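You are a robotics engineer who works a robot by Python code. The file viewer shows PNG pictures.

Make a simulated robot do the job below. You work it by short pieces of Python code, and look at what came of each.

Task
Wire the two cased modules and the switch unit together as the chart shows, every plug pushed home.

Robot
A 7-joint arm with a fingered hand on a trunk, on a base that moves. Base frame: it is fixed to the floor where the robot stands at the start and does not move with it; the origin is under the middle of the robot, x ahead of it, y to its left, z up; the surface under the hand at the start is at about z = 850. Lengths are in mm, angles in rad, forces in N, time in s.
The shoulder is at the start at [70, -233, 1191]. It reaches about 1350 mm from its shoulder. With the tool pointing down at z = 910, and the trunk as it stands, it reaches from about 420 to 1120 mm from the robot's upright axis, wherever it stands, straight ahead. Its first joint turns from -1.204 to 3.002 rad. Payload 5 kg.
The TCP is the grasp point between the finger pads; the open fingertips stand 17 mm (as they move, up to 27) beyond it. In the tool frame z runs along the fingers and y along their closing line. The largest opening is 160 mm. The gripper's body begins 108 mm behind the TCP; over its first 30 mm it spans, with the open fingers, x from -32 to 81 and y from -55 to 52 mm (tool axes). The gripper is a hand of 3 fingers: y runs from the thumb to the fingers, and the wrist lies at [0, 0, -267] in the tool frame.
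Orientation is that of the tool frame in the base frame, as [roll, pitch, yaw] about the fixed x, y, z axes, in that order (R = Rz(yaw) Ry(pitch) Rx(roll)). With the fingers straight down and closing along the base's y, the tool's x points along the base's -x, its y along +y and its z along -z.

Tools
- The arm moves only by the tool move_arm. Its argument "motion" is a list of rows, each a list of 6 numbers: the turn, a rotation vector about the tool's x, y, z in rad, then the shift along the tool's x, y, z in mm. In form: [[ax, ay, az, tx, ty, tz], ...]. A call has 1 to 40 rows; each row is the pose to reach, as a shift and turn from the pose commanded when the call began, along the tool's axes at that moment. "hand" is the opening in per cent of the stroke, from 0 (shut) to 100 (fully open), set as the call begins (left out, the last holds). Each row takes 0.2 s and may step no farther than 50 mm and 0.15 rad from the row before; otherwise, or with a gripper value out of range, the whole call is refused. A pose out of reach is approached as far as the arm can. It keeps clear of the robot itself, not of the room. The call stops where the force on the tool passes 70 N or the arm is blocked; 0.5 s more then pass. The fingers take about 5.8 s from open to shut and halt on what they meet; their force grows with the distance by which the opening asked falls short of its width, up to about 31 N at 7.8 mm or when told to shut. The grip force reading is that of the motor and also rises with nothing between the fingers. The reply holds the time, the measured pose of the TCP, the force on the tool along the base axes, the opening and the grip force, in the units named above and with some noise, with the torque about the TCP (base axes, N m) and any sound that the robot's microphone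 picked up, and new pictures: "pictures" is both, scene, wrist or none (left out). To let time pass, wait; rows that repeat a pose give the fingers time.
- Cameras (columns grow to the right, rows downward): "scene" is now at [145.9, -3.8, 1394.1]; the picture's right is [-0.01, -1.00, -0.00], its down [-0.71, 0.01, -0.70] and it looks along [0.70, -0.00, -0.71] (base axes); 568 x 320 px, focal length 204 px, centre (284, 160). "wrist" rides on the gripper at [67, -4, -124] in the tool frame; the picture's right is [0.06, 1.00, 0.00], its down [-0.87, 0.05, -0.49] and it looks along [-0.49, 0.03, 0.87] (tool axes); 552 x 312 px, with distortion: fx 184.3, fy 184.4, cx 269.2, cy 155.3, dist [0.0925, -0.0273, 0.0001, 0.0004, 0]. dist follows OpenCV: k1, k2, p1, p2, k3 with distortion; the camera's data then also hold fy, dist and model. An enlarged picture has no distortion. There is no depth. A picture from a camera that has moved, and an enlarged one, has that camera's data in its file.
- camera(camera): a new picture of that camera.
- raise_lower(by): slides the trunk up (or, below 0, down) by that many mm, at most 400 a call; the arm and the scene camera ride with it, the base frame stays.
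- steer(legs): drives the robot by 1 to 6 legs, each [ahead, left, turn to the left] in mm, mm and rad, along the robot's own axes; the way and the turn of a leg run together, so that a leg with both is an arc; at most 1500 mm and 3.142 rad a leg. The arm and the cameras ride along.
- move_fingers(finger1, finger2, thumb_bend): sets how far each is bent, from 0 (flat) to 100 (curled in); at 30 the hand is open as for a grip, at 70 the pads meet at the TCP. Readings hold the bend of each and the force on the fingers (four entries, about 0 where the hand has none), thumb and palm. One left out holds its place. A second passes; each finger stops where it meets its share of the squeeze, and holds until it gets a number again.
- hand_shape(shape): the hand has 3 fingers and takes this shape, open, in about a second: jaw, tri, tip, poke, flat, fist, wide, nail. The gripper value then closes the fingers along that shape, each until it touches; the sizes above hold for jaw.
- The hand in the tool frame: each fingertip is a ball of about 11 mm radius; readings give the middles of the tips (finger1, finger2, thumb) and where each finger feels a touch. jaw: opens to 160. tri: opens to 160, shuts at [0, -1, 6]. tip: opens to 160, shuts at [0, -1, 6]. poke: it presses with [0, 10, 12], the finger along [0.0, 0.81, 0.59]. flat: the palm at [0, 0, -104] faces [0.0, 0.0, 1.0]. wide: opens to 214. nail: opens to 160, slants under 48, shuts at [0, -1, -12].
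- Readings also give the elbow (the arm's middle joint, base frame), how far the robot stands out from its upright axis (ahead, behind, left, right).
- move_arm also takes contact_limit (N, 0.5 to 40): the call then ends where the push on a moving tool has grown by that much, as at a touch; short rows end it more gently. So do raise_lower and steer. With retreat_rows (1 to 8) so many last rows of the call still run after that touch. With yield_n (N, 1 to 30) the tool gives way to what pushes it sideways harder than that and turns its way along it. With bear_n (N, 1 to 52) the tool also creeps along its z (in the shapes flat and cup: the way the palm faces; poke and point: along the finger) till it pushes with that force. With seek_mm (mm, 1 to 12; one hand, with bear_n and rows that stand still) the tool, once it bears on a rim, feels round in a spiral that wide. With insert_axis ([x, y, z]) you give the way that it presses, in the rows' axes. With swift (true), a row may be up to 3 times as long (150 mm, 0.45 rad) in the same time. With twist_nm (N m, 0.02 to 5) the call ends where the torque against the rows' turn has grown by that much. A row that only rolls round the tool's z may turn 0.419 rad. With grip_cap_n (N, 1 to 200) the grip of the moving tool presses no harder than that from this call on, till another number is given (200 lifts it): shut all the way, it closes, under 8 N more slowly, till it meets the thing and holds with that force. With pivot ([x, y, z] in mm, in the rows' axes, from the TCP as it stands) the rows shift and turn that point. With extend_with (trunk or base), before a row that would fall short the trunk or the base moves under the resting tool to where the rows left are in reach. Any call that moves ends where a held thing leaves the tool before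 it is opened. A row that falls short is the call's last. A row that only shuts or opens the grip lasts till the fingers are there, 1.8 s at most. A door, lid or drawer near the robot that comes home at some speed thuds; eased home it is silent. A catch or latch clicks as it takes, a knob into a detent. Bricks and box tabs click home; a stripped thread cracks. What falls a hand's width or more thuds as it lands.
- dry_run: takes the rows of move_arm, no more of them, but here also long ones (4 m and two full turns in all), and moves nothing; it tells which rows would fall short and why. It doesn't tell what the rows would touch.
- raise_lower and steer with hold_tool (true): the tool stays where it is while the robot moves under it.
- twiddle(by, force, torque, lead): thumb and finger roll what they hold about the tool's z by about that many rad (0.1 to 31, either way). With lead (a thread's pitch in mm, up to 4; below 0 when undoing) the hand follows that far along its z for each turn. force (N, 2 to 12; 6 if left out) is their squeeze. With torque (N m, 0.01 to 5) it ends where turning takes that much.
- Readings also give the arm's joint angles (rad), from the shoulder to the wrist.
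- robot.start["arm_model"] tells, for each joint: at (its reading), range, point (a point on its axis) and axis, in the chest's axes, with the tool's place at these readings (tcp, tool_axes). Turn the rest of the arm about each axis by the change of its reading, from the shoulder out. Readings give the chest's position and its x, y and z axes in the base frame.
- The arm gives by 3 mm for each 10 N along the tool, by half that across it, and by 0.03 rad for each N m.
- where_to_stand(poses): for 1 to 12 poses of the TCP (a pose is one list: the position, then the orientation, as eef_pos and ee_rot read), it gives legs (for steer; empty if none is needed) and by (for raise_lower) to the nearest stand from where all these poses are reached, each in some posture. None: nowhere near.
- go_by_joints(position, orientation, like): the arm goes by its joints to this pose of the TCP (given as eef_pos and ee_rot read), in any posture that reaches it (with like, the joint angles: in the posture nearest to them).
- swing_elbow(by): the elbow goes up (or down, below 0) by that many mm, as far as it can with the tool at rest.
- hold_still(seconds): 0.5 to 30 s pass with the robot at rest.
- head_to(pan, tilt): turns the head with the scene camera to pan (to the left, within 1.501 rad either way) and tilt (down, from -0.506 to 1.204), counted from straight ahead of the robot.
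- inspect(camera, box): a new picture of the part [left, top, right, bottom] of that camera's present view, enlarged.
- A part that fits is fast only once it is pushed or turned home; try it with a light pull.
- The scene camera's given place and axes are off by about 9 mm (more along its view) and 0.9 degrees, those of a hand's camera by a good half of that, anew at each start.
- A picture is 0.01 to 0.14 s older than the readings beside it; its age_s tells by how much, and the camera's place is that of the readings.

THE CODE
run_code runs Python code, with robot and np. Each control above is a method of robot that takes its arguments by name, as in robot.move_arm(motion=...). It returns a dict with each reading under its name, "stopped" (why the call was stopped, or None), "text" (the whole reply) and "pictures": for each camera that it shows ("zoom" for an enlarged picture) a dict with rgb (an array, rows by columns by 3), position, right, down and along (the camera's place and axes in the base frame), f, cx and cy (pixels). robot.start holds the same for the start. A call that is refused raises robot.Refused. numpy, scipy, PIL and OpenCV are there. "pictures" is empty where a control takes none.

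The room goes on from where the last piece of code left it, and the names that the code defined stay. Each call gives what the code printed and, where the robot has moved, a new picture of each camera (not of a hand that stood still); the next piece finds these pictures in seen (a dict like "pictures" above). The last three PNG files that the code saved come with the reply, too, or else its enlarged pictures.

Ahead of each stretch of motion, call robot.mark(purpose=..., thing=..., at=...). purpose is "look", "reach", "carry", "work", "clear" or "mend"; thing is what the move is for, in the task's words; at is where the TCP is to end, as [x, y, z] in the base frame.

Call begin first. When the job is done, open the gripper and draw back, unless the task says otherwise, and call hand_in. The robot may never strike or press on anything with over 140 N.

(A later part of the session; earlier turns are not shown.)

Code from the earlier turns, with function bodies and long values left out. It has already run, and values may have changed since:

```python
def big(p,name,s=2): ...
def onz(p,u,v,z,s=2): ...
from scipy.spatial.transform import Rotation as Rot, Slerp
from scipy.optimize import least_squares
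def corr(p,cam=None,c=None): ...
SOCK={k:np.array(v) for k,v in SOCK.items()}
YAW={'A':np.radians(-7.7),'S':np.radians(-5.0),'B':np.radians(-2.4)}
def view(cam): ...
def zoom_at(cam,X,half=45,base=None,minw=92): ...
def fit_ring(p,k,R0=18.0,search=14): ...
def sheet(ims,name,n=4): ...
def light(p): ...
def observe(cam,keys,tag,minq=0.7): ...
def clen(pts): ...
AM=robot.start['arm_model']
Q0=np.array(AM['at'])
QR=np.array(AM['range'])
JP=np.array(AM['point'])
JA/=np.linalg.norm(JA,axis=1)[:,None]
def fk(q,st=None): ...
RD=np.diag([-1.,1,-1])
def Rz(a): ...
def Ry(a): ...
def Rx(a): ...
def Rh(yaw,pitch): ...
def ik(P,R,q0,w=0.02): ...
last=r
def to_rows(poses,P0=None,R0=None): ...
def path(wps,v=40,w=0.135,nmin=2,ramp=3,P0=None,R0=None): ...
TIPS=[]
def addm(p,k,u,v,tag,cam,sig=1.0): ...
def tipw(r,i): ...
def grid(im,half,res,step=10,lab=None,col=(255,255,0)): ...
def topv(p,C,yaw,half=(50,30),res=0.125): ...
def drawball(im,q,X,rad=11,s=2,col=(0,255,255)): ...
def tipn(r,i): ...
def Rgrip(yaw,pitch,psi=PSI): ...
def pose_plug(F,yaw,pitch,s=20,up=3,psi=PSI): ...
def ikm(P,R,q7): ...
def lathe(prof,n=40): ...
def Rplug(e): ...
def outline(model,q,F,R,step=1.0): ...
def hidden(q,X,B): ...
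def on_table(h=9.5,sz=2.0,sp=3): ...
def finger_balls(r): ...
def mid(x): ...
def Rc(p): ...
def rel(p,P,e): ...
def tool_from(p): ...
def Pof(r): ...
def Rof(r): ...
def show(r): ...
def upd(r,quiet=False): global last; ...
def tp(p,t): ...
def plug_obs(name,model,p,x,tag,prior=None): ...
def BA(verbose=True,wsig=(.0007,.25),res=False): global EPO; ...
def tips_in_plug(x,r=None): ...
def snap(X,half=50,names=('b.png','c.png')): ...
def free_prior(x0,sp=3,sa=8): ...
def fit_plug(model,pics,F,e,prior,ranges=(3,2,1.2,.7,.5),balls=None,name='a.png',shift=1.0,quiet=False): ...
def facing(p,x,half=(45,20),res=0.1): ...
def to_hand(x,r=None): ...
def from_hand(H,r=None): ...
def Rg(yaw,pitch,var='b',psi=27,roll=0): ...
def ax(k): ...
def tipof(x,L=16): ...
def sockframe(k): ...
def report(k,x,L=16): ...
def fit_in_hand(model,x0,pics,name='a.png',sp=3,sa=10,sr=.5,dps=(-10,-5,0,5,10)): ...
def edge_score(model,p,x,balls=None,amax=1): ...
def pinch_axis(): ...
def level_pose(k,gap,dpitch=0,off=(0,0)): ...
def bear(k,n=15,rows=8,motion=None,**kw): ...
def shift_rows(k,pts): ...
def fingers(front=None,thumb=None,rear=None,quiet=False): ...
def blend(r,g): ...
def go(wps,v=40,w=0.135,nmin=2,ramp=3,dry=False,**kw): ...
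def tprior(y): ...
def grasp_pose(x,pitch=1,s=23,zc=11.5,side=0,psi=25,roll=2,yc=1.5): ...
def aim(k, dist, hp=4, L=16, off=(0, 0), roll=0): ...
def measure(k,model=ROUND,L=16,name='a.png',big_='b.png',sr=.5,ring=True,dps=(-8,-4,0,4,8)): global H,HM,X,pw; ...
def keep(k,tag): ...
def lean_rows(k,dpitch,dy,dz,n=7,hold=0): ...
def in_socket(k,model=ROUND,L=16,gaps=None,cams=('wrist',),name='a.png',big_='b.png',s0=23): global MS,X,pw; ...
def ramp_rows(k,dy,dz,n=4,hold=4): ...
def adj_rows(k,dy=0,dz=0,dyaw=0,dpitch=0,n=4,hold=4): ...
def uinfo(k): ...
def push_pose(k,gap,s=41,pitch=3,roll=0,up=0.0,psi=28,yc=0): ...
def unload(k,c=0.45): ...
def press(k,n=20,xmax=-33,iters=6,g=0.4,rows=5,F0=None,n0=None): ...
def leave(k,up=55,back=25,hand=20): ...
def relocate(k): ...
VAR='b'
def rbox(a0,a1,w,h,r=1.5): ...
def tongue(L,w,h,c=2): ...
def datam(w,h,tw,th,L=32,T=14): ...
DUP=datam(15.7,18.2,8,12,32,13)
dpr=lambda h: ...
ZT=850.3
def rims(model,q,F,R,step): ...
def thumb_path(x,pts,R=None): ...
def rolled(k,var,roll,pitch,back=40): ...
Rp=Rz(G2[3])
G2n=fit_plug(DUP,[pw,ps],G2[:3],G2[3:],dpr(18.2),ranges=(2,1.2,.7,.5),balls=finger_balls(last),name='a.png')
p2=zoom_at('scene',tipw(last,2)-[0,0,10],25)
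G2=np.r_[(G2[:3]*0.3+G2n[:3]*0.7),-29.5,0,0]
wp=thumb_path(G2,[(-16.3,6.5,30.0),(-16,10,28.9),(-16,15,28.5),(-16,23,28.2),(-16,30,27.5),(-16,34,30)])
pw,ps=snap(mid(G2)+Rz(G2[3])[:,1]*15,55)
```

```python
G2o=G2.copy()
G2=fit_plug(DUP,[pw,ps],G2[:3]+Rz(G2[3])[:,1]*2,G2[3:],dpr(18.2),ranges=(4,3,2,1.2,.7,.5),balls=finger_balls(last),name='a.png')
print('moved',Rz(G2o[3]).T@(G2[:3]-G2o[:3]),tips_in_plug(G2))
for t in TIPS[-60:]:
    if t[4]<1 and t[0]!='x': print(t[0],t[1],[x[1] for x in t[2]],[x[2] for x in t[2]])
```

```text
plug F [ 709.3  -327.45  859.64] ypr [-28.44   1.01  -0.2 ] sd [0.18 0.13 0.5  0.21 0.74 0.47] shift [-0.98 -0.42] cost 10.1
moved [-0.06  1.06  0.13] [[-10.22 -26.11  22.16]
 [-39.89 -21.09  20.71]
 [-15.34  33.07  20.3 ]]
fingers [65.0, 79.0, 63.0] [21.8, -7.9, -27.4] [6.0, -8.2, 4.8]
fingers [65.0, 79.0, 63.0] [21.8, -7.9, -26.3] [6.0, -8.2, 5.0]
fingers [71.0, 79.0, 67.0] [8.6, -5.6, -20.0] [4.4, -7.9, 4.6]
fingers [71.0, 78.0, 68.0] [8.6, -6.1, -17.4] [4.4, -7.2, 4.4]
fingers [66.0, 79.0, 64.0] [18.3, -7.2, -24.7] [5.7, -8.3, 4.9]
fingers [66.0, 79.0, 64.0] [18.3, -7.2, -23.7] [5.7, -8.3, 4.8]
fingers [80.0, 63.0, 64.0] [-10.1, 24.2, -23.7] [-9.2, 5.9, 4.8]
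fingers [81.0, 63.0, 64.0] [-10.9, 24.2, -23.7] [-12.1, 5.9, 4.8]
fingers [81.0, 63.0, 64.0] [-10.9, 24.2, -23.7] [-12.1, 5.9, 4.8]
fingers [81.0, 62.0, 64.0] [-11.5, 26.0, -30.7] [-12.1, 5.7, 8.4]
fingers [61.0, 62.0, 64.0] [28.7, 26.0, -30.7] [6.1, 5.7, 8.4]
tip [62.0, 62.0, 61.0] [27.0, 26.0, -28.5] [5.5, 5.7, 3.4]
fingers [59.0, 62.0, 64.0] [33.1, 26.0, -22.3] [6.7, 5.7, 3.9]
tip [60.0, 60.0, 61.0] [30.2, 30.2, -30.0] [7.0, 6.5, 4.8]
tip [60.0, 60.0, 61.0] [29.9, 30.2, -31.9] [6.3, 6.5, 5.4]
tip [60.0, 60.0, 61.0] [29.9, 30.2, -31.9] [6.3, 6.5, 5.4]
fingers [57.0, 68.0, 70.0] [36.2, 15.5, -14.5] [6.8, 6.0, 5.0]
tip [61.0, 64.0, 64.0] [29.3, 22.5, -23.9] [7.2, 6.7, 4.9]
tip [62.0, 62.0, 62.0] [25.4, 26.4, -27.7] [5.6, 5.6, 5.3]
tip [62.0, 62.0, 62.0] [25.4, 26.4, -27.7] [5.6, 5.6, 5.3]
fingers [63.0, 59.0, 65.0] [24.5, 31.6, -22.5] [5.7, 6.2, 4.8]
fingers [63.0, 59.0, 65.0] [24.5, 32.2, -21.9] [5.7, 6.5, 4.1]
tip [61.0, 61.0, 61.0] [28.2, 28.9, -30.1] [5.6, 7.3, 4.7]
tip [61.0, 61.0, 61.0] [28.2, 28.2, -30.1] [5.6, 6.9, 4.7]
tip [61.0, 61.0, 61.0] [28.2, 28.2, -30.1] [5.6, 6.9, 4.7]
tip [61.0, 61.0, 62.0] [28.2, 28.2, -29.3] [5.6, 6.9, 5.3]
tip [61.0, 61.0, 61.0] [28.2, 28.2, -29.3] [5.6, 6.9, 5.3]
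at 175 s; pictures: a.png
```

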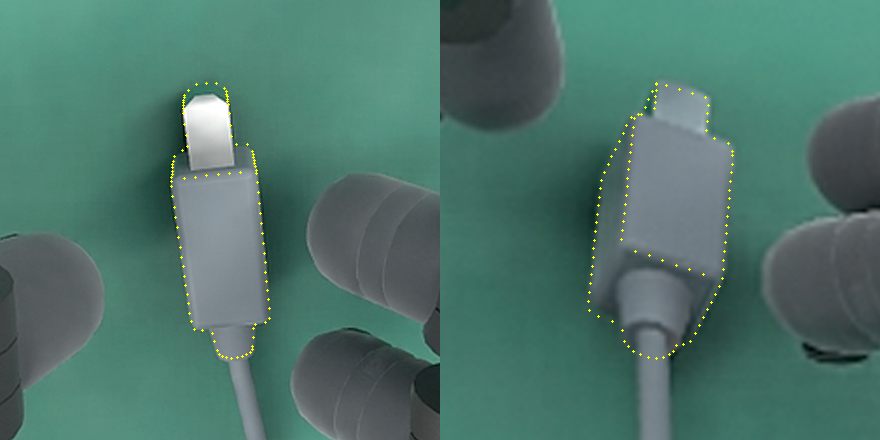

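```python
def roll_R(x,roll,psi=18,pitch=-1.5):
    sg=1 if VAR=='b' else -1
    return Rz(x[3])@Rx(roll*sg)@Ry(-pitch)@Rz(psi if VAR=='a' else 180-psi)@RD
def roll_pose(x,l,h,roll,a=-24.5,t=None,psi=18):
    sg=1 if VAR=='b' else -1; R=roll_R(x,roll,psi); t=np.array(last['fingertips'][2],float) if t is None else np.array(t,float)
    return np.r_[x[:2],ZT]+Rz(x[3])@np.array([a,l*sg,h])-R@t,R
def roll_pt(th,c0=4.5,r0=18,dl=1.0,hf=14.5,D=41):
    t1=np.degrees((15.7-c0)/11); q=np.radians(th); n=np.array([np.sin(q),np.cos(q)]); t=np.array([-np.cos(q),np.sin(q)]); roll=r0
    for _ in range(8):
        if th<=t1: c=c0+11*q; C=29.2*n+c*t; E=18.2*n+c*t
        else: E=18.2*n+15.7*t; b=np.radians(t1+r0-roll); C=E+11*np.array([np.sin(b),np.cos(b)])
        roll=min(r0,np.degrees(np.arcsin((C[1]-dl-hf)/D)))
    C=C-dl*E/np.linalg.norm(E)
    return 7.85+C[0],C[1],roll
for th in range(0,91,10): print(th,np.round(roll_pt(th),1))
t0=[-0.4,-19.5,4.8]
wp=[roll_pose(G2,22,37,6,-19,t0,psi=12),roll_pose(G2,3.4,35,18,t=t0)]
print(go(wp+[roll_pose(G2,*roll_pt(th),t=t0) for th in (0,30,60,90)],v=15,dry=True))
robot.mark(purpose='reach',thing='grey plug: thumb onto its top to roll it',at=[float(v) for v in wp[-1][0]])
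r=go(wp,v=12,w=0.09,ramp=2)
r=fingers(front=65.7,thumb=66.6,rear=59.5)
print(tips_in_plug(G2))
pw,ps=snap(mid(G2)+Rz(G2[3])[:,1]*5,55)
```

```text
0 [ 3.6 28.2 18. ]
10 [ 6.8 28.9 18. ]
20 [10.1 29.3 18. ]
30 [13.6 29.4 18. ]
40 [17.2 29.2 18. ]
50 [20.9 28.6 18. ]
60 [24.8 27.5 18. ]
70 [28.7 25.4 15.3]
80 [32.4 22.4 10.8]
90 [35.7 18.6  5.3]
9 every row is in reach
True
t 177.0 P [ 675.87 -326.67  884.54] ypr [135.01  -6.68 -16.3 ] F [-0.5, -0.2, 0.5] T [0.04, 0.0, -0.02] stop None
   gf 0.1 bend [61.0, 61.0, 61.0] ff [0.0, 0.0, 0.0, 0.0, 0.0, 0.0] tips [[14.5, 28.2, 5.6], [-15.6, 28.2, 6.9], [-0.5, -29.3, 5.3]]
   q [1.833, 1.232, -2.107, 1.803, -1.019, 0.188, -1.765] chest z 1323.6 {"joints allow a turn about the tool's z of": [4.712, -1.222]}
   miss cam [0.53 0.45 0.3 ] eef [-0.04 -0.78 -0.33] rot [-0.43  0.2   0.26]
t 177.9 P [ 675.56 -326.58  884.33] ypr [135.01  -6.68 -16.3 ] F [0.5, 0.3, -0.1] T [0.03, 0.03, -0.04] stop None
   gf 0.1 bend [65.0, 59.0, 65.0] ff [0.1, 0.0, 0.0, 0.1, 0.0, 0.0] tips [[15.5, 20.2, 5.7], [-14.6, 33.9, 6.6], [-0.1, -19.9, 5.5]]
   q [1.833, 1.232, -2.107, 1.803, -1.019, 0.188, -1.765] chest z 1321.7 {'mean force': [-0.05, 0.07, -0.25]}
[[-21.42 -36.38  12.21]
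 [-54.3  -40.07  11.61]
 [-23.82   4.5   25.43]]
at 178 s; pictures: scene, wrist, b.png, c.png
```

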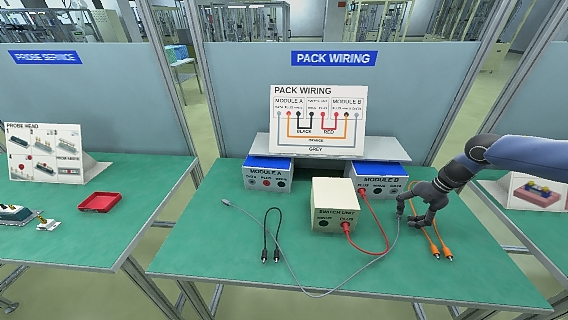

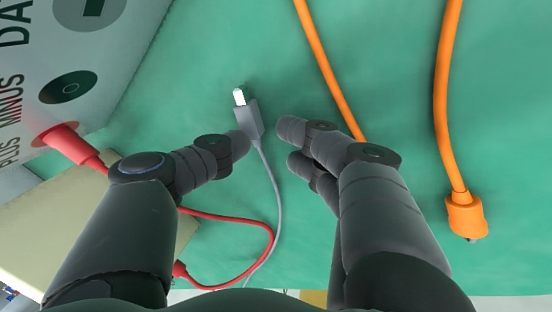

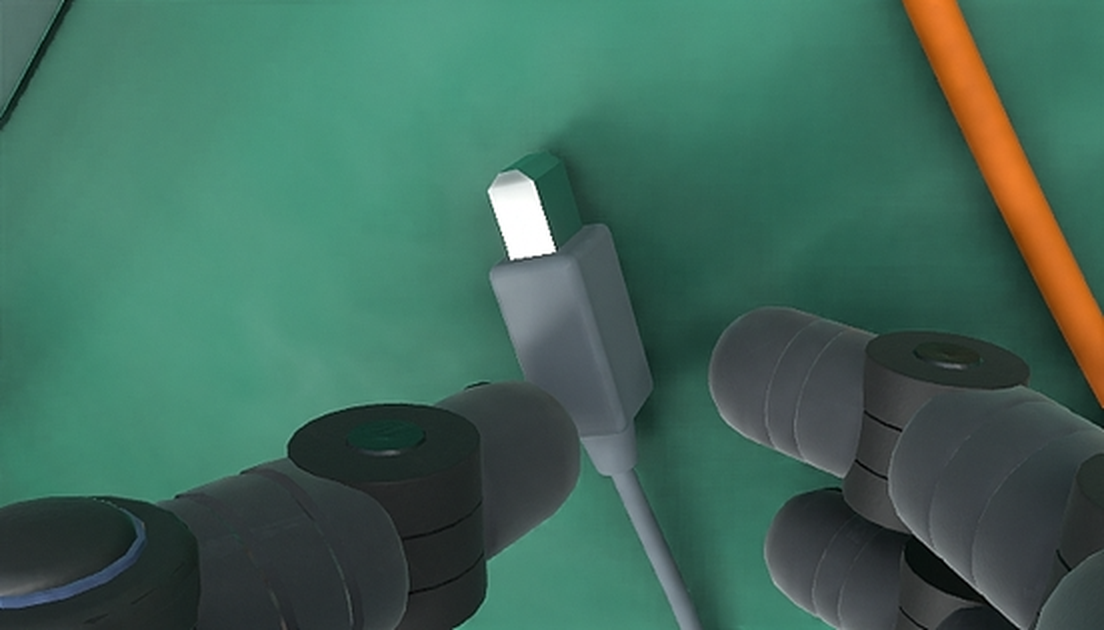

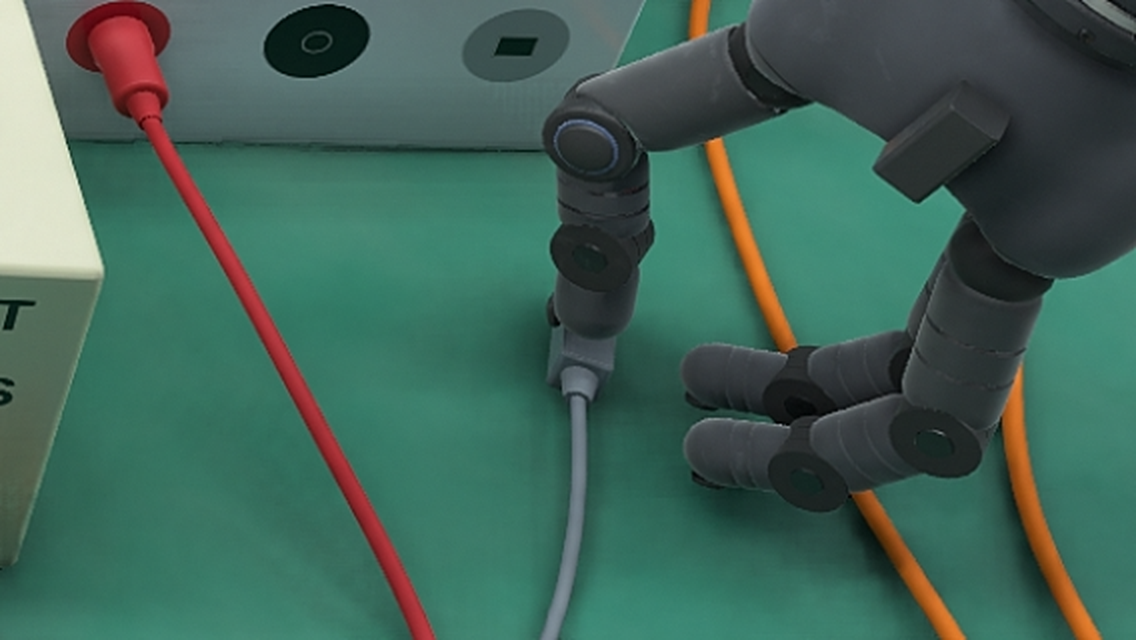

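```python
wp=[roll_pose(G2,3.6,32,15.5,-23.5),roll_pose(G2,3.4,27,15,-23.5)]
robot.mark(purpose='work',thing='grey plug: roll it onto its broad side',at=[float(v) for v in roll_pose(G2,*roll_pt(90,r0=15))[0]])
r=go(wp,v=2.5,w=0.04,ramp=1,contact_limit=3)
print(tips_in_plug(G2)+[0,0,G2[2]-ZT])
```

```text
t 179.2 P [ 676.04 -328.2   878.01] ypr [134.28  -6.13 -13.73] F [-0.6, -1.2, 2.4] T [0.03, -0.01, 0.03] stop None
   gf 1.2 bend [65.0, 59.0, 66.0] ff [0.0, 0.0, 0.1, 0.0, 2.3, 0.0] tips [[15.5, 20.2, 5.7], [-14.6, 33.9, 6.6], [-0.1, -19.9, 5.5]]
   q [1.847, 1.203, -2.135, 1.796, -1.035, 0.173, -1.74] chest z 1322.1 {'touch': [None, None, [1.1, -17.2, 15.1]], "joints allow a turn about the tool's z of": [4.712, -1.222]}
   miss cam [ 0.4  -0.36  0.15] eef [ 0.56 -0.36  1.44] rot [ 0.02  0.2  -0.19]
[[-20.53 -38.2   16.14]
 [-53.43 -41.68  15.83]
 [-22.6    3.25  27.5 ]]
at 179 s; pictures: scene, wrist
```

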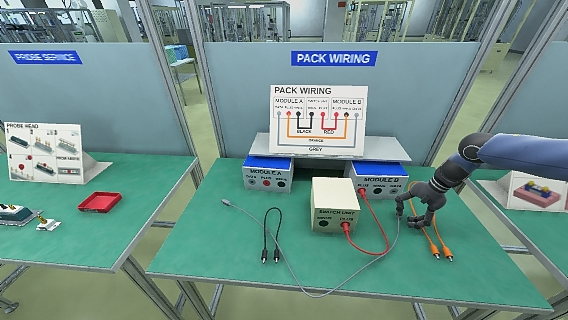

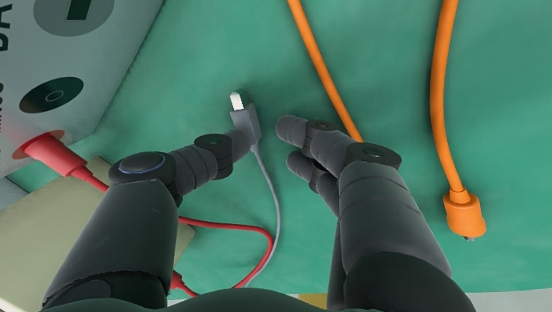

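```python
RP=lambda th:roll_pt(th,c0=4.5,r0=15,dl=2.1,hf=14.5,D=43)
wp=[roll_pose(G2,*RP(th),a=-23.3) for th in (10,20,30,40,50,58)]
r=go(wp,v=4,w=0.05,ramp=1)
print(tips_in_plug(G2)+[0,0,G2[2]-ZT])
pw,ps=snap(mid(G2)+Rz(G2[3])[:,1]*12,55)
```

```text
t 180.7 P [ 686.6  -309.22  875.88] ypr [134.23  -6.04 -13.72] F [0.7, 0.2, -0.6] T [-0.01, 0.0, -0.02] stop None
   gf 0.1 bend [65.0, 59.0, 66.0] ff [0.0, 0.0, 0.0, 0.0, 0.0, 0.0] tips [[15.5, 20.2, 5.7], [-14.6, 33.9, 6.6], [-0.1, -19.9, 5.5]]
   q [1.827, 1.171, -2.124, 1.794, -1.023, 0.166, -1.712] chest z 1322.1 {"joints allow a turn about the tool's z of": [4.712, -1.222]}
   miss cam [ 1.11  0.87 -1.7 ] eef [-0.29  0.59 -1.49] rot [-0.05  0.16 -0.23]
[[-20.33 -16.49  14.04]
 [-53.23 -19.95  13.69]
 [-22.38  24.97  25.37]]
at 181 s; pictures: scene, wrist, b.png, c.png
```

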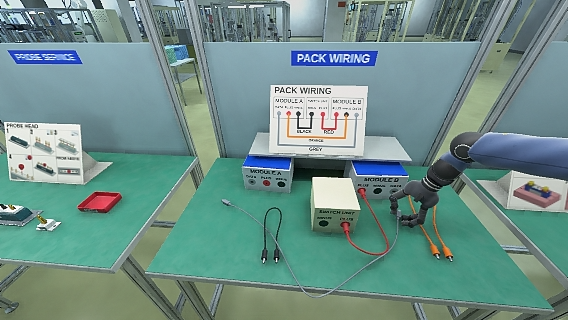

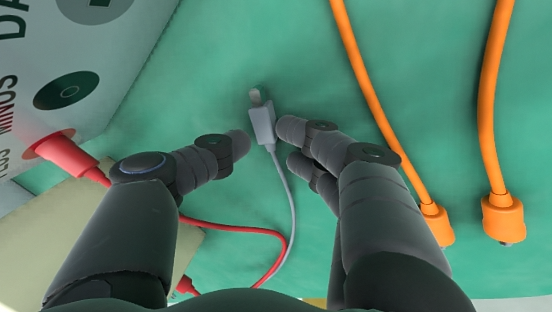

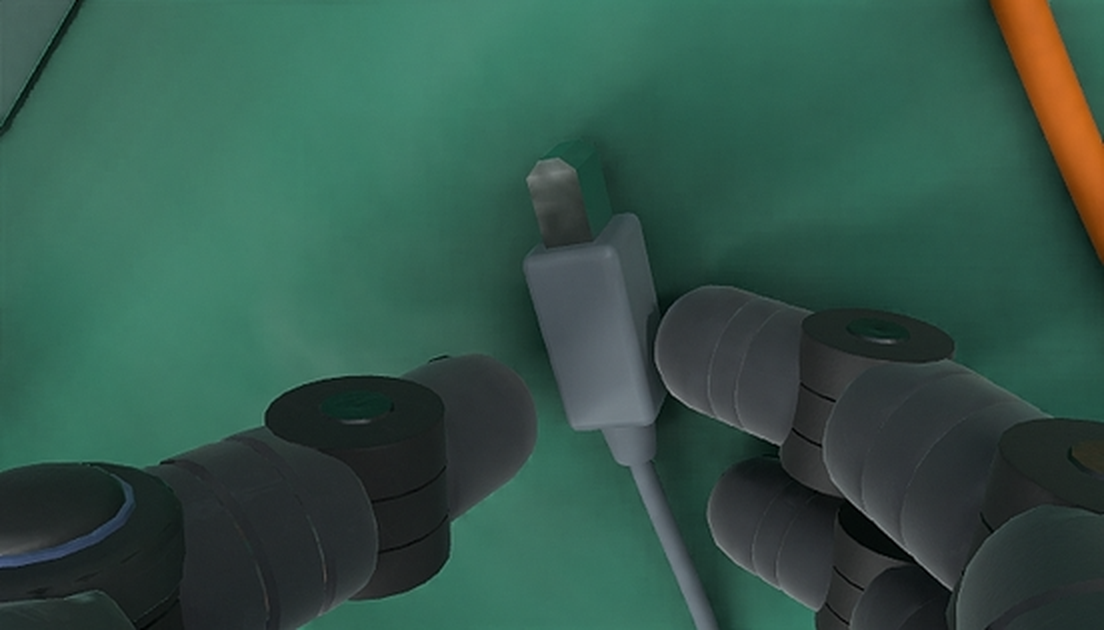

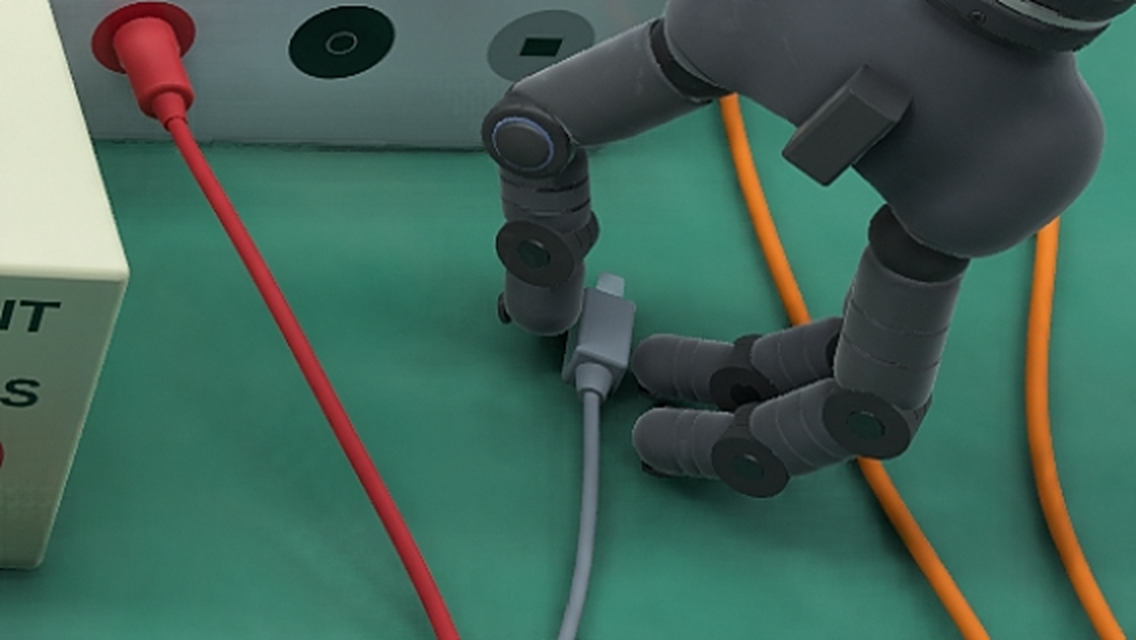

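```python
am=robot.start['arm_model']
print(am)
print(sorted(set((t[1][2],round(t[2][2][1]),round(t[2][2][2])) for t in TIPS)))
print(sorted(set((t[1][i],round(t[2][i][1]),round(t[2][i][2])) for t in TIPS for i in (0,1))))
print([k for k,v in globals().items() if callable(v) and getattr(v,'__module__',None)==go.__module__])
```

```text
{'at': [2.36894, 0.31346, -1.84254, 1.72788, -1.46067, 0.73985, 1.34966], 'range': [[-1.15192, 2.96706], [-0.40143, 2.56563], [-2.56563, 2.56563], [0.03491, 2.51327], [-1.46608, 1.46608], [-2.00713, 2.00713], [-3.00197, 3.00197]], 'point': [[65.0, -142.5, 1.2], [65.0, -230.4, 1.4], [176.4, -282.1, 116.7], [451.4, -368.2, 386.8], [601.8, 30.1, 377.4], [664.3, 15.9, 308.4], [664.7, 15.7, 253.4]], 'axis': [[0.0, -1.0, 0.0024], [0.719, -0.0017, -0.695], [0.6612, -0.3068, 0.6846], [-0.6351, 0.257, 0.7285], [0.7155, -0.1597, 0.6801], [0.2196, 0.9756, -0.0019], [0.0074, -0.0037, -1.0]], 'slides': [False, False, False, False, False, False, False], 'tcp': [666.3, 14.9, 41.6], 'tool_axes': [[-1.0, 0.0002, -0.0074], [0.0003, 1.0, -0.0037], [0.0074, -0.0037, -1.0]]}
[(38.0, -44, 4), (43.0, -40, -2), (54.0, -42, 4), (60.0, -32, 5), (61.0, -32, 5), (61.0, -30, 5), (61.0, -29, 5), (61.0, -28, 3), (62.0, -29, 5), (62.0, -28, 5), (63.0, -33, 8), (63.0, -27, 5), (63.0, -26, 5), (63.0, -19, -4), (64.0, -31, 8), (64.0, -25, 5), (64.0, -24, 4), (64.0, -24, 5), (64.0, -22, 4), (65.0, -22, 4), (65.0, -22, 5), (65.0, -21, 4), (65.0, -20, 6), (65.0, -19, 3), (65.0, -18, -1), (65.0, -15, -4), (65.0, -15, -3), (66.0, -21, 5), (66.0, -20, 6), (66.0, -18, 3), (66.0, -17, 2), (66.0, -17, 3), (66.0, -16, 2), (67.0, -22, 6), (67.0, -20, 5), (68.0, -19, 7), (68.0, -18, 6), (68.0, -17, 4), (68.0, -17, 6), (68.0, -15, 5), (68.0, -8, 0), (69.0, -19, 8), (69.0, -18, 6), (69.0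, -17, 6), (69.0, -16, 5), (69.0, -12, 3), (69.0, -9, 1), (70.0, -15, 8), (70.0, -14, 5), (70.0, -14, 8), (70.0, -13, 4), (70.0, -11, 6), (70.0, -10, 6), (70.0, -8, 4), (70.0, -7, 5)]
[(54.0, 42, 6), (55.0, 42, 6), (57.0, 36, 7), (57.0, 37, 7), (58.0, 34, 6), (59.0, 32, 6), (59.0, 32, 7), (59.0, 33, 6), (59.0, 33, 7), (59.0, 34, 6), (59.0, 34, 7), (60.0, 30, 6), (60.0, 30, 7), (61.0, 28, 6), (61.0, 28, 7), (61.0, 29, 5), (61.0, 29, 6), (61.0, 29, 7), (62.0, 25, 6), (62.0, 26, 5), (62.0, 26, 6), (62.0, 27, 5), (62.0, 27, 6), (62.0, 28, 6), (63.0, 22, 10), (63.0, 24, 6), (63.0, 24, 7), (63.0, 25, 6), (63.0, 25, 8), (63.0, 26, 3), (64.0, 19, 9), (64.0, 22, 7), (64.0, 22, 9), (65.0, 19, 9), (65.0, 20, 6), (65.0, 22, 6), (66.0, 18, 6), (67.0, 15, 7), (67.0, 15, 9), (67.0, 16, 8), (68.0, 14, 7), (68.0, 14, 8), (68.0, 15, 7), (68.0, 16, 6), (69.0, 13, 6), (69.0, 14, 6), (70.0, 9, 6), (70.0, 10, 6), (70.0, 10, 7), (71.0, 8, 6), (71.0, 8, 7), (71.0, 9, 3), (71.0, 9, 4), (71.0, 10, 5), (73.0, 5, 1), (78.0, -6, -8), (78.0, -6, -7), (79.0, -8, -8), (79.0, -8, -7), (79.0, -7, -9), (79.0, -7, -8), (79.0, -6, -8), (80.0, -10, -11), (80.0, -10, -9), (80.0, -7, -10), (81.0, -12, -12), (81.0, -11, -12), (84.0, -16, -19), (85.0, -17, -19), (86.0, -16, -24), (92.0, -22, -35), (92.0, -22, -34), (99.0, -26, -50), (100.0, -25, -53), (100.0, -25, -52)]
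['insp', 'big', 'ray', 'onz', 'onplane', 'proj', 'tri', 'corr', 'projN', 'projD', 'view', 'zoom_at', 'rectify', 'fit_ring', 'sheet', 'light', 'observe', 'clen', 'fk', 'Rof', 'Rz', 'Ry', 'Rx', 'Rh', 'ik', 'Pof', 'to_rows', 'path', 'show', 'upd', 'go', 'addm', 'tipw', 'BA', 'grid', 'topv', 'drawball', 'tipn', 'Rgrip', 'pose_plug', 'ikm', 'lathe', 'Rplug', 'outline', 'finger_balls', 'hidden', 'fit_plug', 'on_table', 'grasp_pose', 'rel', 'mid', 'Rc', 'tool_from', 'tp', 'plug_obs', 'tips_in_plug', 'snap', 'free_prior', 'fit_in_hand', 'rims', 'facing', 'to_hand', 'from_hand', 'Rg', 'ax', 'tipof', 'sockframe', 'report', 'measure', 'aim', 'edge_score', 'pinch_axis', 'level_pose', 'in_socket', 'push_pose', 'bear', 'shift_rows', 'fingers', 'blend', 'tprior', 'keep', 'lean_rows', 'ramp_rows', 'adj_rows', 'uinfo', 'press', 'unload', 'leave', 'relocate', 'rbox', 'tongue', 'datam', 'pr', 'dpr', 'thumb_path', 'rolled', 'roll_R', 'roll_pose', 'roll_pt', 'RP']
at 181 s; pictures: none, as the robot has not moved
```

```python
def rpose(k,var,roll,pitch,back=30,psi=22):
    R=Rg(np.degrees(YAW[k[0]]),pitch,var,psi,roll); return SOCK[k]-ax(k)*back-R@np.array([7.5 if var=='b' else -7.5,0,5]),R
def wts(poses):
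    r=robot.where_to_stand(poses=[[float(v) for v in np.r_[P,Rot.from_matrix(R).as_euler('xyz')]] for P,R in poses]); return r
r=wts([rpose('Ad','b',-70,5)]); print({k:v for k,v in r.items() if k not in robot.start or k=='text'})
```

```text
{'text': 'legs: [[0.0, 0.0, 1.047]]\nby: 0.0', 'legs': [[0.0, 0.0, 1.047]], 'by': 0.0}
at 181 s; pictures: scene, wrist
```

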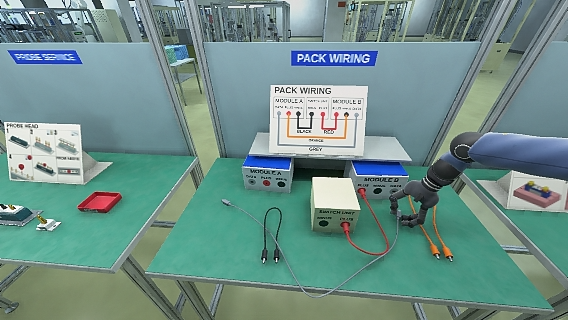

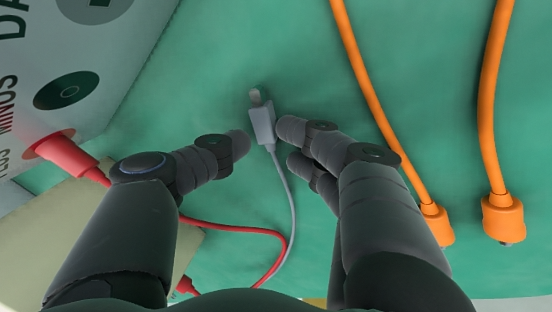

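```python
def stand(dx=0,dy=0,dz=0,turn=0):
    b=np.r_[last['robot x, y, heading'][:2],0]; C=np.array(last['chest axes']).T; c=np.array(last['chest position'])
    return {'chest axes':(Rz(turn)@C).T,'chest position':Rz(turn)@(c-b)+b+[dx,dy,dz]}
def rotm(a,t):
    K=np.array([[0,-a[2],a[1]],[a[2],0,-a[0]],[-a[1],a[0],0]]); return np.eye(3)+np.sin(t)*K+(1-np.cos(t))*K@K
JAn=[a/np.linalg.norm(a) for a in JA]; TCP0=np.array(AM['tcp']); TA0=np.array(AM['tool_axes']).T
def fkf(q,st):
    R=np.eye(3); t=np.zeros(3); pts=[]; axs=[]
    for i in range(7):
        pts.append(R@JP[i]+t); axs.append(R@JAn[i]); Ri=rotm(JAn[i],q[i]-Q0[i]); t=R@(JP[i]-Ri@JP[i])+t; R=R@Ri
    C=np.array(st['chest axes']).T; c=np.array(st['chest position'])
    return C@(R@TCP0+t)+c,C@R@TA0,np.array(pts)@C.T+c,np.array(axs)@C.T
QM=QR.mean(1); QH=(QR[:,1]-QR[:,0])/2
def iks(P,R,st,q0):
    def f(q):
        p,Rq,_,_=fkf(q,st); return np.r_[(p-P)/10,Rot.from_matrix(Rq@R.T).as_rotvec()*30,0.3*((q-QM)/QH)**6]
    def J(q):
        p,Rq,pts,axs=fkf(q,st); return np.vstack([np.cross(axs,p-pts).T/10,axs.T*30,np.diag(1.8*((q-QM)/QH)**5/QH)])
    s=least_squares(f,np.clip(q0,QR[:,0]+.01,QR[:,1]-.01),jac=J,bounds=(QR[:,0],QR[:,1]),max_nfev=60); m=QH-abs(s.x-QM)
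    return s.x,m.min(),m.argmin()+1,np.linalg.norm(s.fun[:6])
def track(k,var,roll,pitch,st):
    P,R=rpose(k,var,0,0); best=None
    for q7 in (-2,-1,1,2):
        s=iks(P,R,st,np.array([2.0,0.5,-2.0,1.8,-1.1,0.4,q7]))
        if best is None or s[3]<best[3]-1e-3: best=s
    s=best
    for t in (.35,.7,1): s=iks(*rpose(k,var,roll*t,pitch*t),st,s[0])
    return s
np.set_printoptions(precision=2,suppress=True,linewidth=200)
for k,var,roll,pitch,sts in [('Bd','b',65,5,[(0,0,0,0)]),('Bd','a',75,5,[(0,0,0,0),(0,0,-150,0),(0,-200,0,0)]),
   ('Ad','b',-75,5,[(0,0,0,0),(0,300,0,0),(0,600,0,0),(0,0,0,30),(0,0,0,60),(0,300,0,30),(0,300,-200,0),(0,0,-200,30)]),
   ('Ad','a',-65,5,[(0,0,0,0),(0,300,0,0),(0,600,0,0),(0,0,0,60)]),
   ('Ad','a',55,20,[(0,0,0,0)]),('Ad','b',55,22,[(0,0,0,0)])]:
    for s_ in sts:
        st=stand(*s_); s=track(k,var,roll,pitch,st); pts=fkf(s[0],st)[2]
        print(k,var,roll,pitch,s_,'q',s[0],'m %.2f j%d err %.2f'%s[1:],'elbow',pts[3].round(),'j5',pts[4].round(),'j6',pts[5].round())
```

```text
Bd b 65 5 (0, 0, 0, 0) q [ 1.37  1.18 -1.78  1.29 -0.63  1.09 -2.19] m 0.79 j3 err 0.00 elbow [ 277. -574. 1264.] j5 [ 671. -570. 1102.] j6 [ 720. -566. 1022.]
Bd a 75 5 (0, 0, 0, 0) q [ 1.12  1.14 -1.46  1.16 -0.8   1.22  0.03] m 0.67 j5 err 0.00 elbow [ 282. -562. 1206.] j5 [ 680. -589. 1058.] j6 [ 719. -584.  972.]
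Bd a 75 5 (0, 0, -150, 0) q [ 1.32  1.24 -1.47  1.33 -0.82  1.2   0.21] m 0.65 j5 err 0.00 elbow [ 246. -588. 1119.] j5 [ 667. -592. 1050.] j6 [ 719. -584.  972.]
Bd a 75 5 (0, -200, 0, 0) q [ 0.87  1.08 -1.14  1.51 -0.64  0.85  0.29] m 0.83 j5 err 0.00 elbow [ 273. -747. 1142.] j5 [ 667. -624. 1041.] j6 [ 719. -584.  972.]
Ad b -75 5 (0, 0, 0, 0) q [ 1.81 -0.4  -2.49  1.15 -1.47  0.33 -1.48] m 0.00 j2 err 21.04 elbow [ 539.  171. 1417.] j5 [ 710.  461. 1156.] j6 [ 755.  399. 1101.]
Ad b -75 5 (0, 300, 0, 0) q [ 1.84 -0.17 -2.57  1.38 -1.47  0.18 -1.46] m 0.00 j5 err 14.34 elbow [ 577.  344. 1438.] j5 [ 744.  584. 1129.] j6 [ 773.  512. 1075.]
Ad b -75 5 (0, 600, 0, 0) q [ 1.77  0.25 -2.57  1.35 -1.47 -0.19 -1.7 ] m 0.00 j5 err 12.13 elbow [ 582.  409. 1397.] j5 [ 825.  591. 1099.] j6 [ 821.  520. 1038.]
Ad b -75 5 (0, 0, 0, 30) q [ 1.84  0.09 -2.57  1.4  -1.47  0.4  -1.22] m 0.00 j5 err 17.88 elbow [ 641.  247. 1438.] j5 [ 719.  539. 1139.] j6 [ 764.  481. 1080.]
Ad b -75 5 (0, 0, 0, 60) q [ 1.79  0.79 -2.57  1.53 -1.47  0.29 -1.09] m 0.00 j5 err 20.65 elbow [ 749.  270. 1378.] j5 [ 780.  569. 1076.] j6 [ 805.  510. 1007.]
Ad b -75 5 (0, 300, 0, 30) q [ 1.83  0.54 -2.57  1.61 -1.47  0.09 -1.29] m 0.00 j5 err 17.87 elbow [ 703.  304. 1418.] j5 [ 806.  580. 1111.] j6 [ 819.  515. 1043.]
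Ad b -75 5 (0, 300, -200, 0) q [ 2.17 -0.21 -2.57  1.57 -1.47  0.33 -1.52] m 0.00 j5 err 14.01 elbow [ 508.  365. 1402.] j5 [ 698.  599. 1102.] j6 [ 743.  527. 1061.]
Ad b -75 5 (0, 0, -200, 30) q [ 2.15  0.08 -2.57  1.62 -1.47  0.5  -1.25] m 0.00 j5 err 20.21 elbow [ 583.  218. 1405.] j5 [ 663.  531. 1126.] j6 [ 723.  481. 1073.]
Ad a -65 5 (0, 0, 0, 0) q [ 1.82 -0.4  -2.46  1.11 -1.47  0.37  0.91] m 0.00 j2 err 16.65 elbow [ 538.  172. 1417.] j5 [ 719.  469. 1171.] j6 [ 764.  408. 1115.]
Ad a -65 5 (0, 300, 0, 0) q [ 1.84 -0.16 -2.57  1.35 -1.47  0.23  0.92] m 0.00 j5 err 9.55 elbow [ 577.  342. 1439.] j5 [ 759.  582. 1137.] j6 [ 788.  510. 1084.]
Ad a -65 5 (0, 600, 0, 0) q [ 1.8   0.26 -2.57  1.38 -1.47 -0.12  0.71] m 0.00 j5 err 7.56 elbow [ 579.  406. 1416.] j5 [ 824.  592. 1122.] j6 [ 821.  521. 1060.]
Ad a -65 5 (0, 0, 0, 60) q [ 1.84  0.83 -2.57  1.56 -1.47  0.27  1.29] m 0.00 j5 err 16.49 elbow [ 753.  249. 1396.] j5 [ 787.  560. 1107.] j6 [ 812.  504. 1035.]
Ad a 55 20 (0, 0, 0, 0) q [ 1.    0.53 -1.23  1.74 -0.59 -0.35  0.6 ] m 0.78 j4 err 0.00 elbow [ 465. -324. 1060.] j5 [ 691.   37. 1086.] j6 [ 708.  121. 1048.]
Ad b 55 22 (0, 0, 0, 0) q [ 1.07  0.55 -1.35  1.76 -0.5  -0.38 -1.72] m 0.76 j4 err 0.00 elbow [ 480. -330. 1091.] j5 [ 683.   44. 1089.] j6 [ 700.  129. 1050.]
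at 181 s; pictures: none, as the robot has not moved
```

```python
import time
G2o=G2.copy()
G2=fit_plug(DUP,[pw,ps],G2[:3]+Rz(G2[3])[:,1]*2,G2[3:],lambda y:np.array([(y[2]-ZT-9.1)/1,y[4]/2,y[5]/8]),ranges=(4,3,2,1.2,.7,.5),balls=finger_balls(last),name='a.png')
print('moved',Rz(G2o[3]).T@(G2[:3]-G2o[:3]),tips_in_plug(G2))
def sim2d(way,mu_t,mu_b,kt,err,steps=700,rho=None,log=False):
    # way: (K,N,4) thumb l,h, finger l,h ; l to the thumb side; th>0 rolls toward thumb side
    N=way.shape[1]; k=25.; m=1.; Iz=90.; dt=0.08; rho=np.zeros(N) if rho is None else rho
    X=np.zeros((N,2)); X[:,1]=9.1; th=np.zeros(N); V=np.zeros((N,2)); w=np.zeros(N)
    B=(way[0]+err).reshape(N,2,2).copy(); VB=np.zeros((N,2,2)); fb=np.zeros((N,2)); fg=np.zeros((N,4))
    hw=np.stack([7.85-rho,9.1-rho],1); sg=np.array([[1,-1],[-1,-1],[1,1],[-1,1]]); out=[]; kb=np.array([4.,2.2])
    for i in range(len(way)-1):
        for j in range(steps):
            T=(way[i]+(way[i+1]-way[i])*(j+1)/steps+err).reshape(N,2,2)
            c,s=np.cos(th),np.sin(th); ex=np.stack([c,-s],1); ez=np.stack([s,c],1)
            F=np.stack([-0.004*X[:,0],np.full(N,-0.2)],1); M=-kt*th
            r=(sg[None,:,0]*hw[:,None,0])[...,None]*ex[:,None]+(sg[None,:,1]*hw[:,None,1])[...,None]*ez[:,None]; r[...,1]-=rho[:,None]
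            n=k*np.maximum(0,-(X[:,None,1]+r[...,1])); vt=V[:,None,0]+w[:,None]*r[...,1]; lim=mu_b[:,None]*n; fg=np.clip(fg-k*vt*dt,-lim,lim)
            F[:,0]+=fg.sum(1); F[:,1]+=n.sum(1); M=M+(fg*r[...,1]-n*r[...,0]).sum(1)
            d=B-X[:,None]; a=np.clip((d*ex[:,None]).sum(-1),-hw[:,:1],hw[:,:1]); b=np.clip((d*ez[:,None]).sum(-1),-hw[:,1:],hw[:,1:])
            r=a[...,None]*ex[:,None]+b[...,None]*ez[:,None]; e=d-r; L=np.sqrt((e*e).sum(-1))+1e-9; e/=L[...,None]; r=r+e*rho[:,None,None]
            nb=k*np.maximum(0,10+rho[:,None]-L); t=np.stack([e[...,1],-e[...,0]],-1)
            vp=V[:,None]+w[:,None,None]*np.stack([r[...,1],-r[...,0]],-1); vt=((VB-vp)*t).sum(-1); lim=mu_t[:,None]*nb; fb=np.clip(fb-k*vt*dt,-lim,lim)
            f=nb[...,None]*e+fb[...,None]*t; F-=f.sum(1); M=M-(f[...,0]*r[...,1]-f[...,1]*r[...,0]).sum(1)
            VB+=dt*(f+kb*(T-B)-3*VB); B+=VB*dt; V+=dt*(F-0.5*V)/m; X+=V*dt; w+=dt*(M/Iz-0.5*w); th+=w*dt
        out.append(np.c_[np.degrees(th),X,nb])
    return np.array(out)
import itertools
PAR=np.array(list(itertools.product([.5,.7,1.0],[.25,.45,.8],[3,10,30])))
def way_from(pts,D):
    return np.array([[l,h,l-D*np.cos(np.radians(r_)),h-D*np.sin(np.radians(r_))] for l,h,r_ in pts])
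W=way_from([(3.4,32,15)]+[RP(t) for t in (0,10,20,30,40,50,58)],43)
t0=time.time(); o=sim2d(np.repeat(W[:,None],len(PAR),1),*PAR.T,np.zeros((len(PAR),4)),rho=np.full(len(PAR),0.0)); print(time.time()-t0)
for p,i in zip(PAR,range(99)): print(p,o[:,i,0].round(),o[-1,i,1].round(1))
```

```text
plug F [ 711.1  -325.27  859.53] ypr [-30.29   1.21   0.01] sd [0.12 0.25 0.5  0.23 0.53 0.55] shift [-0.25 -0.3 ] cost 7.1
moved [ 0.54  2.78 -0.11] [[-20.22 -19.93   4.88]
 [-52.99 -24.46   4.64]
 [-23.57  21.43  16.25]]
0.5529065132141113
[0.5  0.25 3.  ] [ 0.  9. 19. -0. -0. -0. -0.] 1.8
[ 0.5   0.25 10.  ] [ 0.  9.  7. -0. -0. -0. -0.] 1.4
[ 0.5   0.25 30.  ] [ 0.  0. -0. -0. -0. -0. -0.] 4.9
[0.5  0.45 3.  ] [ 0.  9. 19.  0. -0. -0. -0.] 0.3
[ 0.5   0.45 10.  ] [ 0.  9.  8. -0. -0. -0. -0.] 0.9
[ 0.5   0.45 30.  ] [ 0.  9.  0. -0. -0. -0. -0.] 0.0
[0.5 0.8 3. ] [ 0.  9. 19.  0.  0.  0.  0.] -0.0
[ 0.5  0.8 10. ] [ 0.  9.  8. -0. -0. -0. -0.] 0.2
[ 0.5  0.8 30. ] [ 0.  9. -0.  0.  0.  0.  0.] -0.0
[0.7  0.25 3.  ] [ 0.  9. 19. 29. 24. -0. -0.] 3.7
[ 0.7   0.25 10.  ] [ 0.  9. 19.  1. -0. -0. -0.] 3.4
[ 0.7   0.25 30.  ] [ 0.  0. -0. -0. -0. -0. -0.] 5.6
[0.7  0.45 3.  ] [ 0.  9. 19. 29. 27. -0. -0.] 1.1
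[ 0.7   0.45 10.  ] [ 0.  9. 19.  0. -0. -0. -0.] 3.2
[ 0.7   0.45 30.  ] [ 0.  9.  0. -0. -0. -0. -0.] 1.6
[0.7 0.8 3. ] [ 0.  9. 19. 29. 28.  0.  0.] -0.0
[ 0.7  0.8 10. ] [ 0.  9. 19. -0. -0. -0. -0.] 2.6
[ 0.7  0.8 30. ] [ 0.  9.  0. -0. -0. -0. -0.] 0.9
[1.   0.25 3.  ] [ 0.  9. 19. 29. 39. 49. 24.] 7.9
[ 1.    0.25 10.  ] [ 0.  9. 19. 29. 10. -0. -0.] 5.8
[ 1.    0.25 30.  ] [ 0.  0. -0. -0. -0. -0. -0.] 5.9
[1.   0.45 3.  ] [ 0.  9. 19. 29. 39. 49. 32.] 6.6
[ 1.    0.45 10.  ] [ 0.  9. 19. 29. 11. -0. -0.] 5.6
[ 1.    0.45 30.  ] [ 0.  9. 19. -0. -0. -0. -0.] 3.5
[1.  0.8 3. ] [ 0.  9. 19. 29. 39. 49. 34.] 6.4
[ 1.   0.8 10. ] [ 0.  9. 19. 29. 11. -0. -0.] 5.4
[ 1.   0.8 30. ] [ 0.  9. 19. -0. -0. -0. -0.] 3.2
at 181 s; pictures: a.png
```

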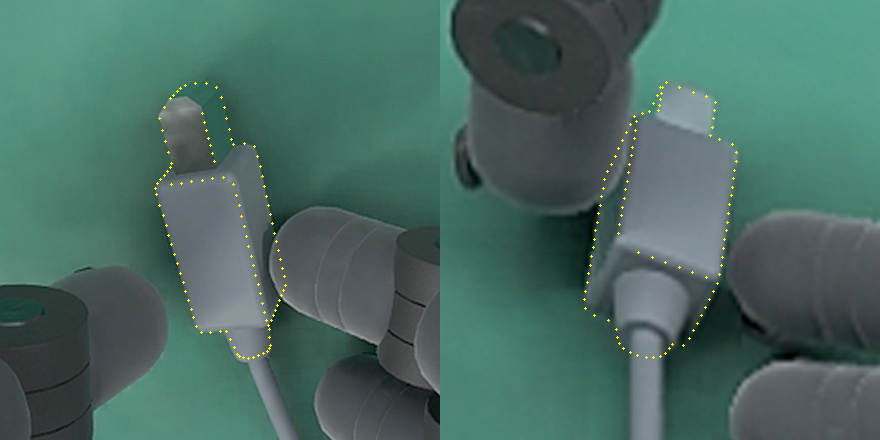

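```python
def sim2(way,spin,mu_t,mu_b,kt,rho,err,steps=350,kz=2.2,ky=4.,X0=None):
    f4=np.float32; way=(way+err[None]).astype(f4); N=way.shape[1]; k=f4(25.); dt=f4(0.1); mu_t,mu_b,kt,rho=[np.asarray(a,f4) for a in (mu_t,mu_b,kt,rho)]
    x=np.zeros(N,f4); z=np.full(N,9.1,f4); th=np.zeros(N,f4); vx=x.copy(); vz=x.copy(); w=x.copy()
    Bx=way[0][:,[0,2]].T.copy(); Bz=way[0][:,[1,3]].T.copy(); VBx=np.zeros((2,N),f4); VBz=VBx.copy(); fb=VBx.copy(); fg=np.zeros((3,N),f4)
    ha=f4(7.85)-rho; hb=f4(9.1)-rho; ca=np.array([1,-1,1],f4)[:,None]*ha; cb=np.array([-1,-1,1],f4)[:,None]*hb; out=[]; fmax=np.zeros(N,f4)
    for i in range(len(way)-1):
        Tx=way[i][:,[0,2]].T.copy(); Tz=way[i][:,[1,3]].T.copy(); dx=(way[i+1][:,[0,2]].T-Tx)/steps; dz=(way[i+1][:,[1,3]].T-Tz)/steps; sp=((spin[i+1]-spin[i])/steps/dt*10).astype(f4)
        for j in range(steps):
            Tx+=dx; Tz+=dz; c,s=np.cos(th),np.sin(th)
            rx=ca*c+cb*s; rz=cb*c-ca*s-rho; n=k*np.maximum(0,-(z+rz)); lim=mu_b*n; fg=np.minimum(np.maximum(fg-k*dt*(vx+w*rz),-lim),lim)
            Fx=fg.sum(0)-f4(.004)*x; Fz=n.sum(0)-f4(.2); M=(fg*rz-n*rx).sum(0)-kt*th
            ux=Bx-x; uz=Bz-z; a=np.minimum(np.maximum(ux*c-uz*s,-ha),ha); b=np.minimum(np.maximum(ux*s+uz*c,-hb),hb)
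            rx=a*c+b*s; rz=b*c-a*s; ex=ux-rx; ez=uz-rz; L=np.sqrt(ex*ex+ez*ez)+f4(1e-6); ex/=L; ez/=L; rx+=ex*rho; rz+=ez*rho
            nb=k*np.maximum(0,10+rho-L); vt=(VBx-vx-w*rz)*ez-(VBz-vz+w*rx)*ex-sp; lim=mu_t*nb; fb=np.minimum(np.maximum(fb-k*dt*vt,-lim),lim)
            fx=nb*ex+fb*ez; fz=nb*ez-fb*ex; Fx-=fx.sum(0); Fz-=fz.sum(0); M-=(fx*rz-fz*rx).sum(0)
            VBx+=dt*(fx+ky*(Tx-Bx)-3*VBx); VBz+=dt*(fz+kz*(Tz-Bz)-3*VBz); Bx+=VBx*dt; Bz+=VBz*dt
            vx+=dt*(Fx-f4(.5)*vx); vz+=dt*(Fz-f4(.5)*vz); w+=dt*(M/f4(90)-f4(.5)*w); x+=vx*dt; z+=vz*dt; th+=w*dt
        out.append(np.c_[np.degrees(th),x,z,nb.T,fx.sum(0),fz.sum(0)])
    return np.array(out)
rng=np.random.default_rng(0)
# parameter samples that agree with the last try
n=3000; PP=np.c_[rng.uniform(.55,1.2,n),rng.uniform(.25,.9,n),np.exp(rng.uniform(np.log(2),np.log(60),n)),rng.choice([0,1.5],n)]; EE=rng.normal(0,.6,(n,2))[:,[0,1,0,1]]
Wl=np.r_[W,W[-1:]]; Wl[-3:,[1,3]]-=1.0
t0=time.time(); o=sim2(np.repeat(Wl[:,None],n,1),np.zeros((len(Wl),n)),*PP.T,EE); print(time.time()-t0)
ok=(abs(o[-1,:,0])<2)&(abs(o[-1,:,1]-3.2)<1.0)&(abs(o[0,:,3]-2.3)<1); POST=PP[ok]; print(ok.sum(),np.percentile(POST,[5,25,50,75,95],axis=0))
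for lo,hi in ((.55,.7),(.7,.85),(.85,1.0),(1,1.2)): s=POST[(POST[:,0]>lo)&(POST[:,0]<hi)]; print(lo,len(s),np.percentile(s[:,2],[10,50,90]))
```

```text
0.5305061340332031
498 [[ 0.65  0.27  4.08  0.  ]
 [ 0.76  0.37  8.27  0.  ]
 [ 0.9   0.53 14.91  1.5 ]
 [ 1.04  0.71 25.63  1.5 ]
 [ 1.17  0.85 48.37  1.5 ]]
0.55 66 [ 4.19  7.3  14.88]
0.7 137 [ 4.7  13.29 27.36]
0.85 137 [ 6.26 19.29 38.75]
1 158 [ 6.4  20.59 48.42]
at 181 s; pictures: none, as the robot has not moved
```

```python
K=11
def build(U,rmax=22,hf=14.0):
    # U: (M,3K+1)
    M=len(U); P=U[:,:3*K].reshape(M,K,3).copy(); D=U[:,-1:].clip(30,42)
    P[:,-1,1]=13.6; P[:,-1,2]=0; P[:,:,1]=np.maximum(P[:,:,1],13.6)
    P[:,:,2]=np.minimum(np.minimum(P[:,:,2],rmax),np.degrees(np.arcsin(np.clip((P[:,:,1]-hf)/D,0,1))))
    P=np.concatenate([P[:,:1]*[1,0,1]+[0,31,0],P,P[:,-1:]],1); a=np.radians(P[...,2])
    Wy=np.stack([P[...,0],P[...,1],P[...,0]-D*np.cos(a),P[...,1]-D*np.sin(a)],-1)
    return Wy.transpose(1,0,2),-a.T,P,D
def evalU(U,S,seed,se=.7,fl=13,**kw):
    g=np.random.default_rng(seed); PPs=POST[g.integers(len(POST),size=S)]; E=g.normal(0,se,(S,2))[:,[0,1,0,1]]+g.normal(0,.35,(S,4)); Wy,sp,_,_=build(U,**kw); M=len(U)
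    o=sim2(np.repeat(Wy,S,1),np.repeat(sp,S,1),*np.tile(PPs,(M,1)).T,np.tile(E,(M,1)),steps=260).reshape(-1,M,S,7)
    fin=o[-1,...,0]; suc=(abs(fin-90)<15); fm=o[...,3:5].max((0,3))
    return (suc+0.5*np.clip(o[...,0],0,90).max(0)/90-0.04*np.maximum(0,fm-fl)).mean(1),suc.mean(1),o,PPs
def cem(u,sd,it=14,M=120,S=48,**kw):
    for i in range(it):
        z=rng.normal(size=(M,K+2,3)); z=(z[:,:-2]+1.5*z[:,1:-1]+z[:,2:])/2.06; U=u+sd*np.c_[z.reshape(M,-1),rng.normal(size=M)]; U[0]=u
        sc,su,_,_=evalU(U,S,int(rng.integers(1e9)),**kw); el=U[np.argsort(-sc)[:M//7]]; u=el.mean(0); sd=0.75*sd+0.25*el.std(0)*1.1
        if i%3==0 or i==it-1: print(i,'%.2f %.2f best %.2f'%(sc[0],su[0],su.max()))
    return u,sd
u0=np.r_[np.array([roll_pt(t,c0=3,r0=21,dl=4.5,hf=14,D=35.5) for t in np.linspace(0,90,K-1)]+[(34,13.6,0)]).ravel(),35.5]
sd0=np.r_[np.tile([1.3,1.3,3],K),1.5]
t0=time.time(); u1,sd1=cem(u0,sd0,it=16); print(time.time()-t0)
sc,su,o,PPs=evalU(u1[None],600,1); _,_,P_,D_=build(u1[None]); print(D_,su)
for i in range(len(o)): print(P_[0,i+1].round(1),'th',np.percentile(o[i,0,:,0],[10,50,90]).round(),'N',np.median(o[i,0,:,3:5],0).round(1))
```

```text
0 0.91 0.54 best 0.94
3 1.49 1.00 best 1.00
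6 1.50 1.00 best 1.00
9 1.50 1.00 best 1.00
12 1.47 0.98 best 1.00
15 1.47 0.98 best 1.00
12.248840808868408
[[35.22]] [0.99]
[ 4.5 24.8 11.9] th [0. 0. 1.] N [6.5 0. ]
[ 7.3 24.  16.5] th [ 9.  9. 10.] N [8.4 0. ]
[ 9.6 23.9 16.3] th [16. 17. 18.] N [8.6 0. ]
[12.7 23.8 16.2] th [25. 26. 27.] N [8.4 0. ]
[15.3 23.3 15.3] th [33. 34. 35.] N [8.4 0. ]
[17.7 21.5 12.2] th [39. 41. 42.] N [10.1  0. ]
[21.3 19.3  8.6] th [49. 51. 58.] N [10.7  0. ]
[27.6 15.1  1.9] th [68. 72. 90.] N [8.5 2. ]
[31.4 13.8  0. ] th [80. 86. 90.] N [5.7 4.6]
[34.9 13.6 -1. ] th [89. 90. 91.] N [3.3 6.8]
[36.2 13.6  0. ] th [89. 90. 91.] N [3.  7.3]
[36.2 13.6  0. ] th [89. 90. 91.] N [3.  7.2]
at 181 s; pictures: none, as the robot has not moved
```

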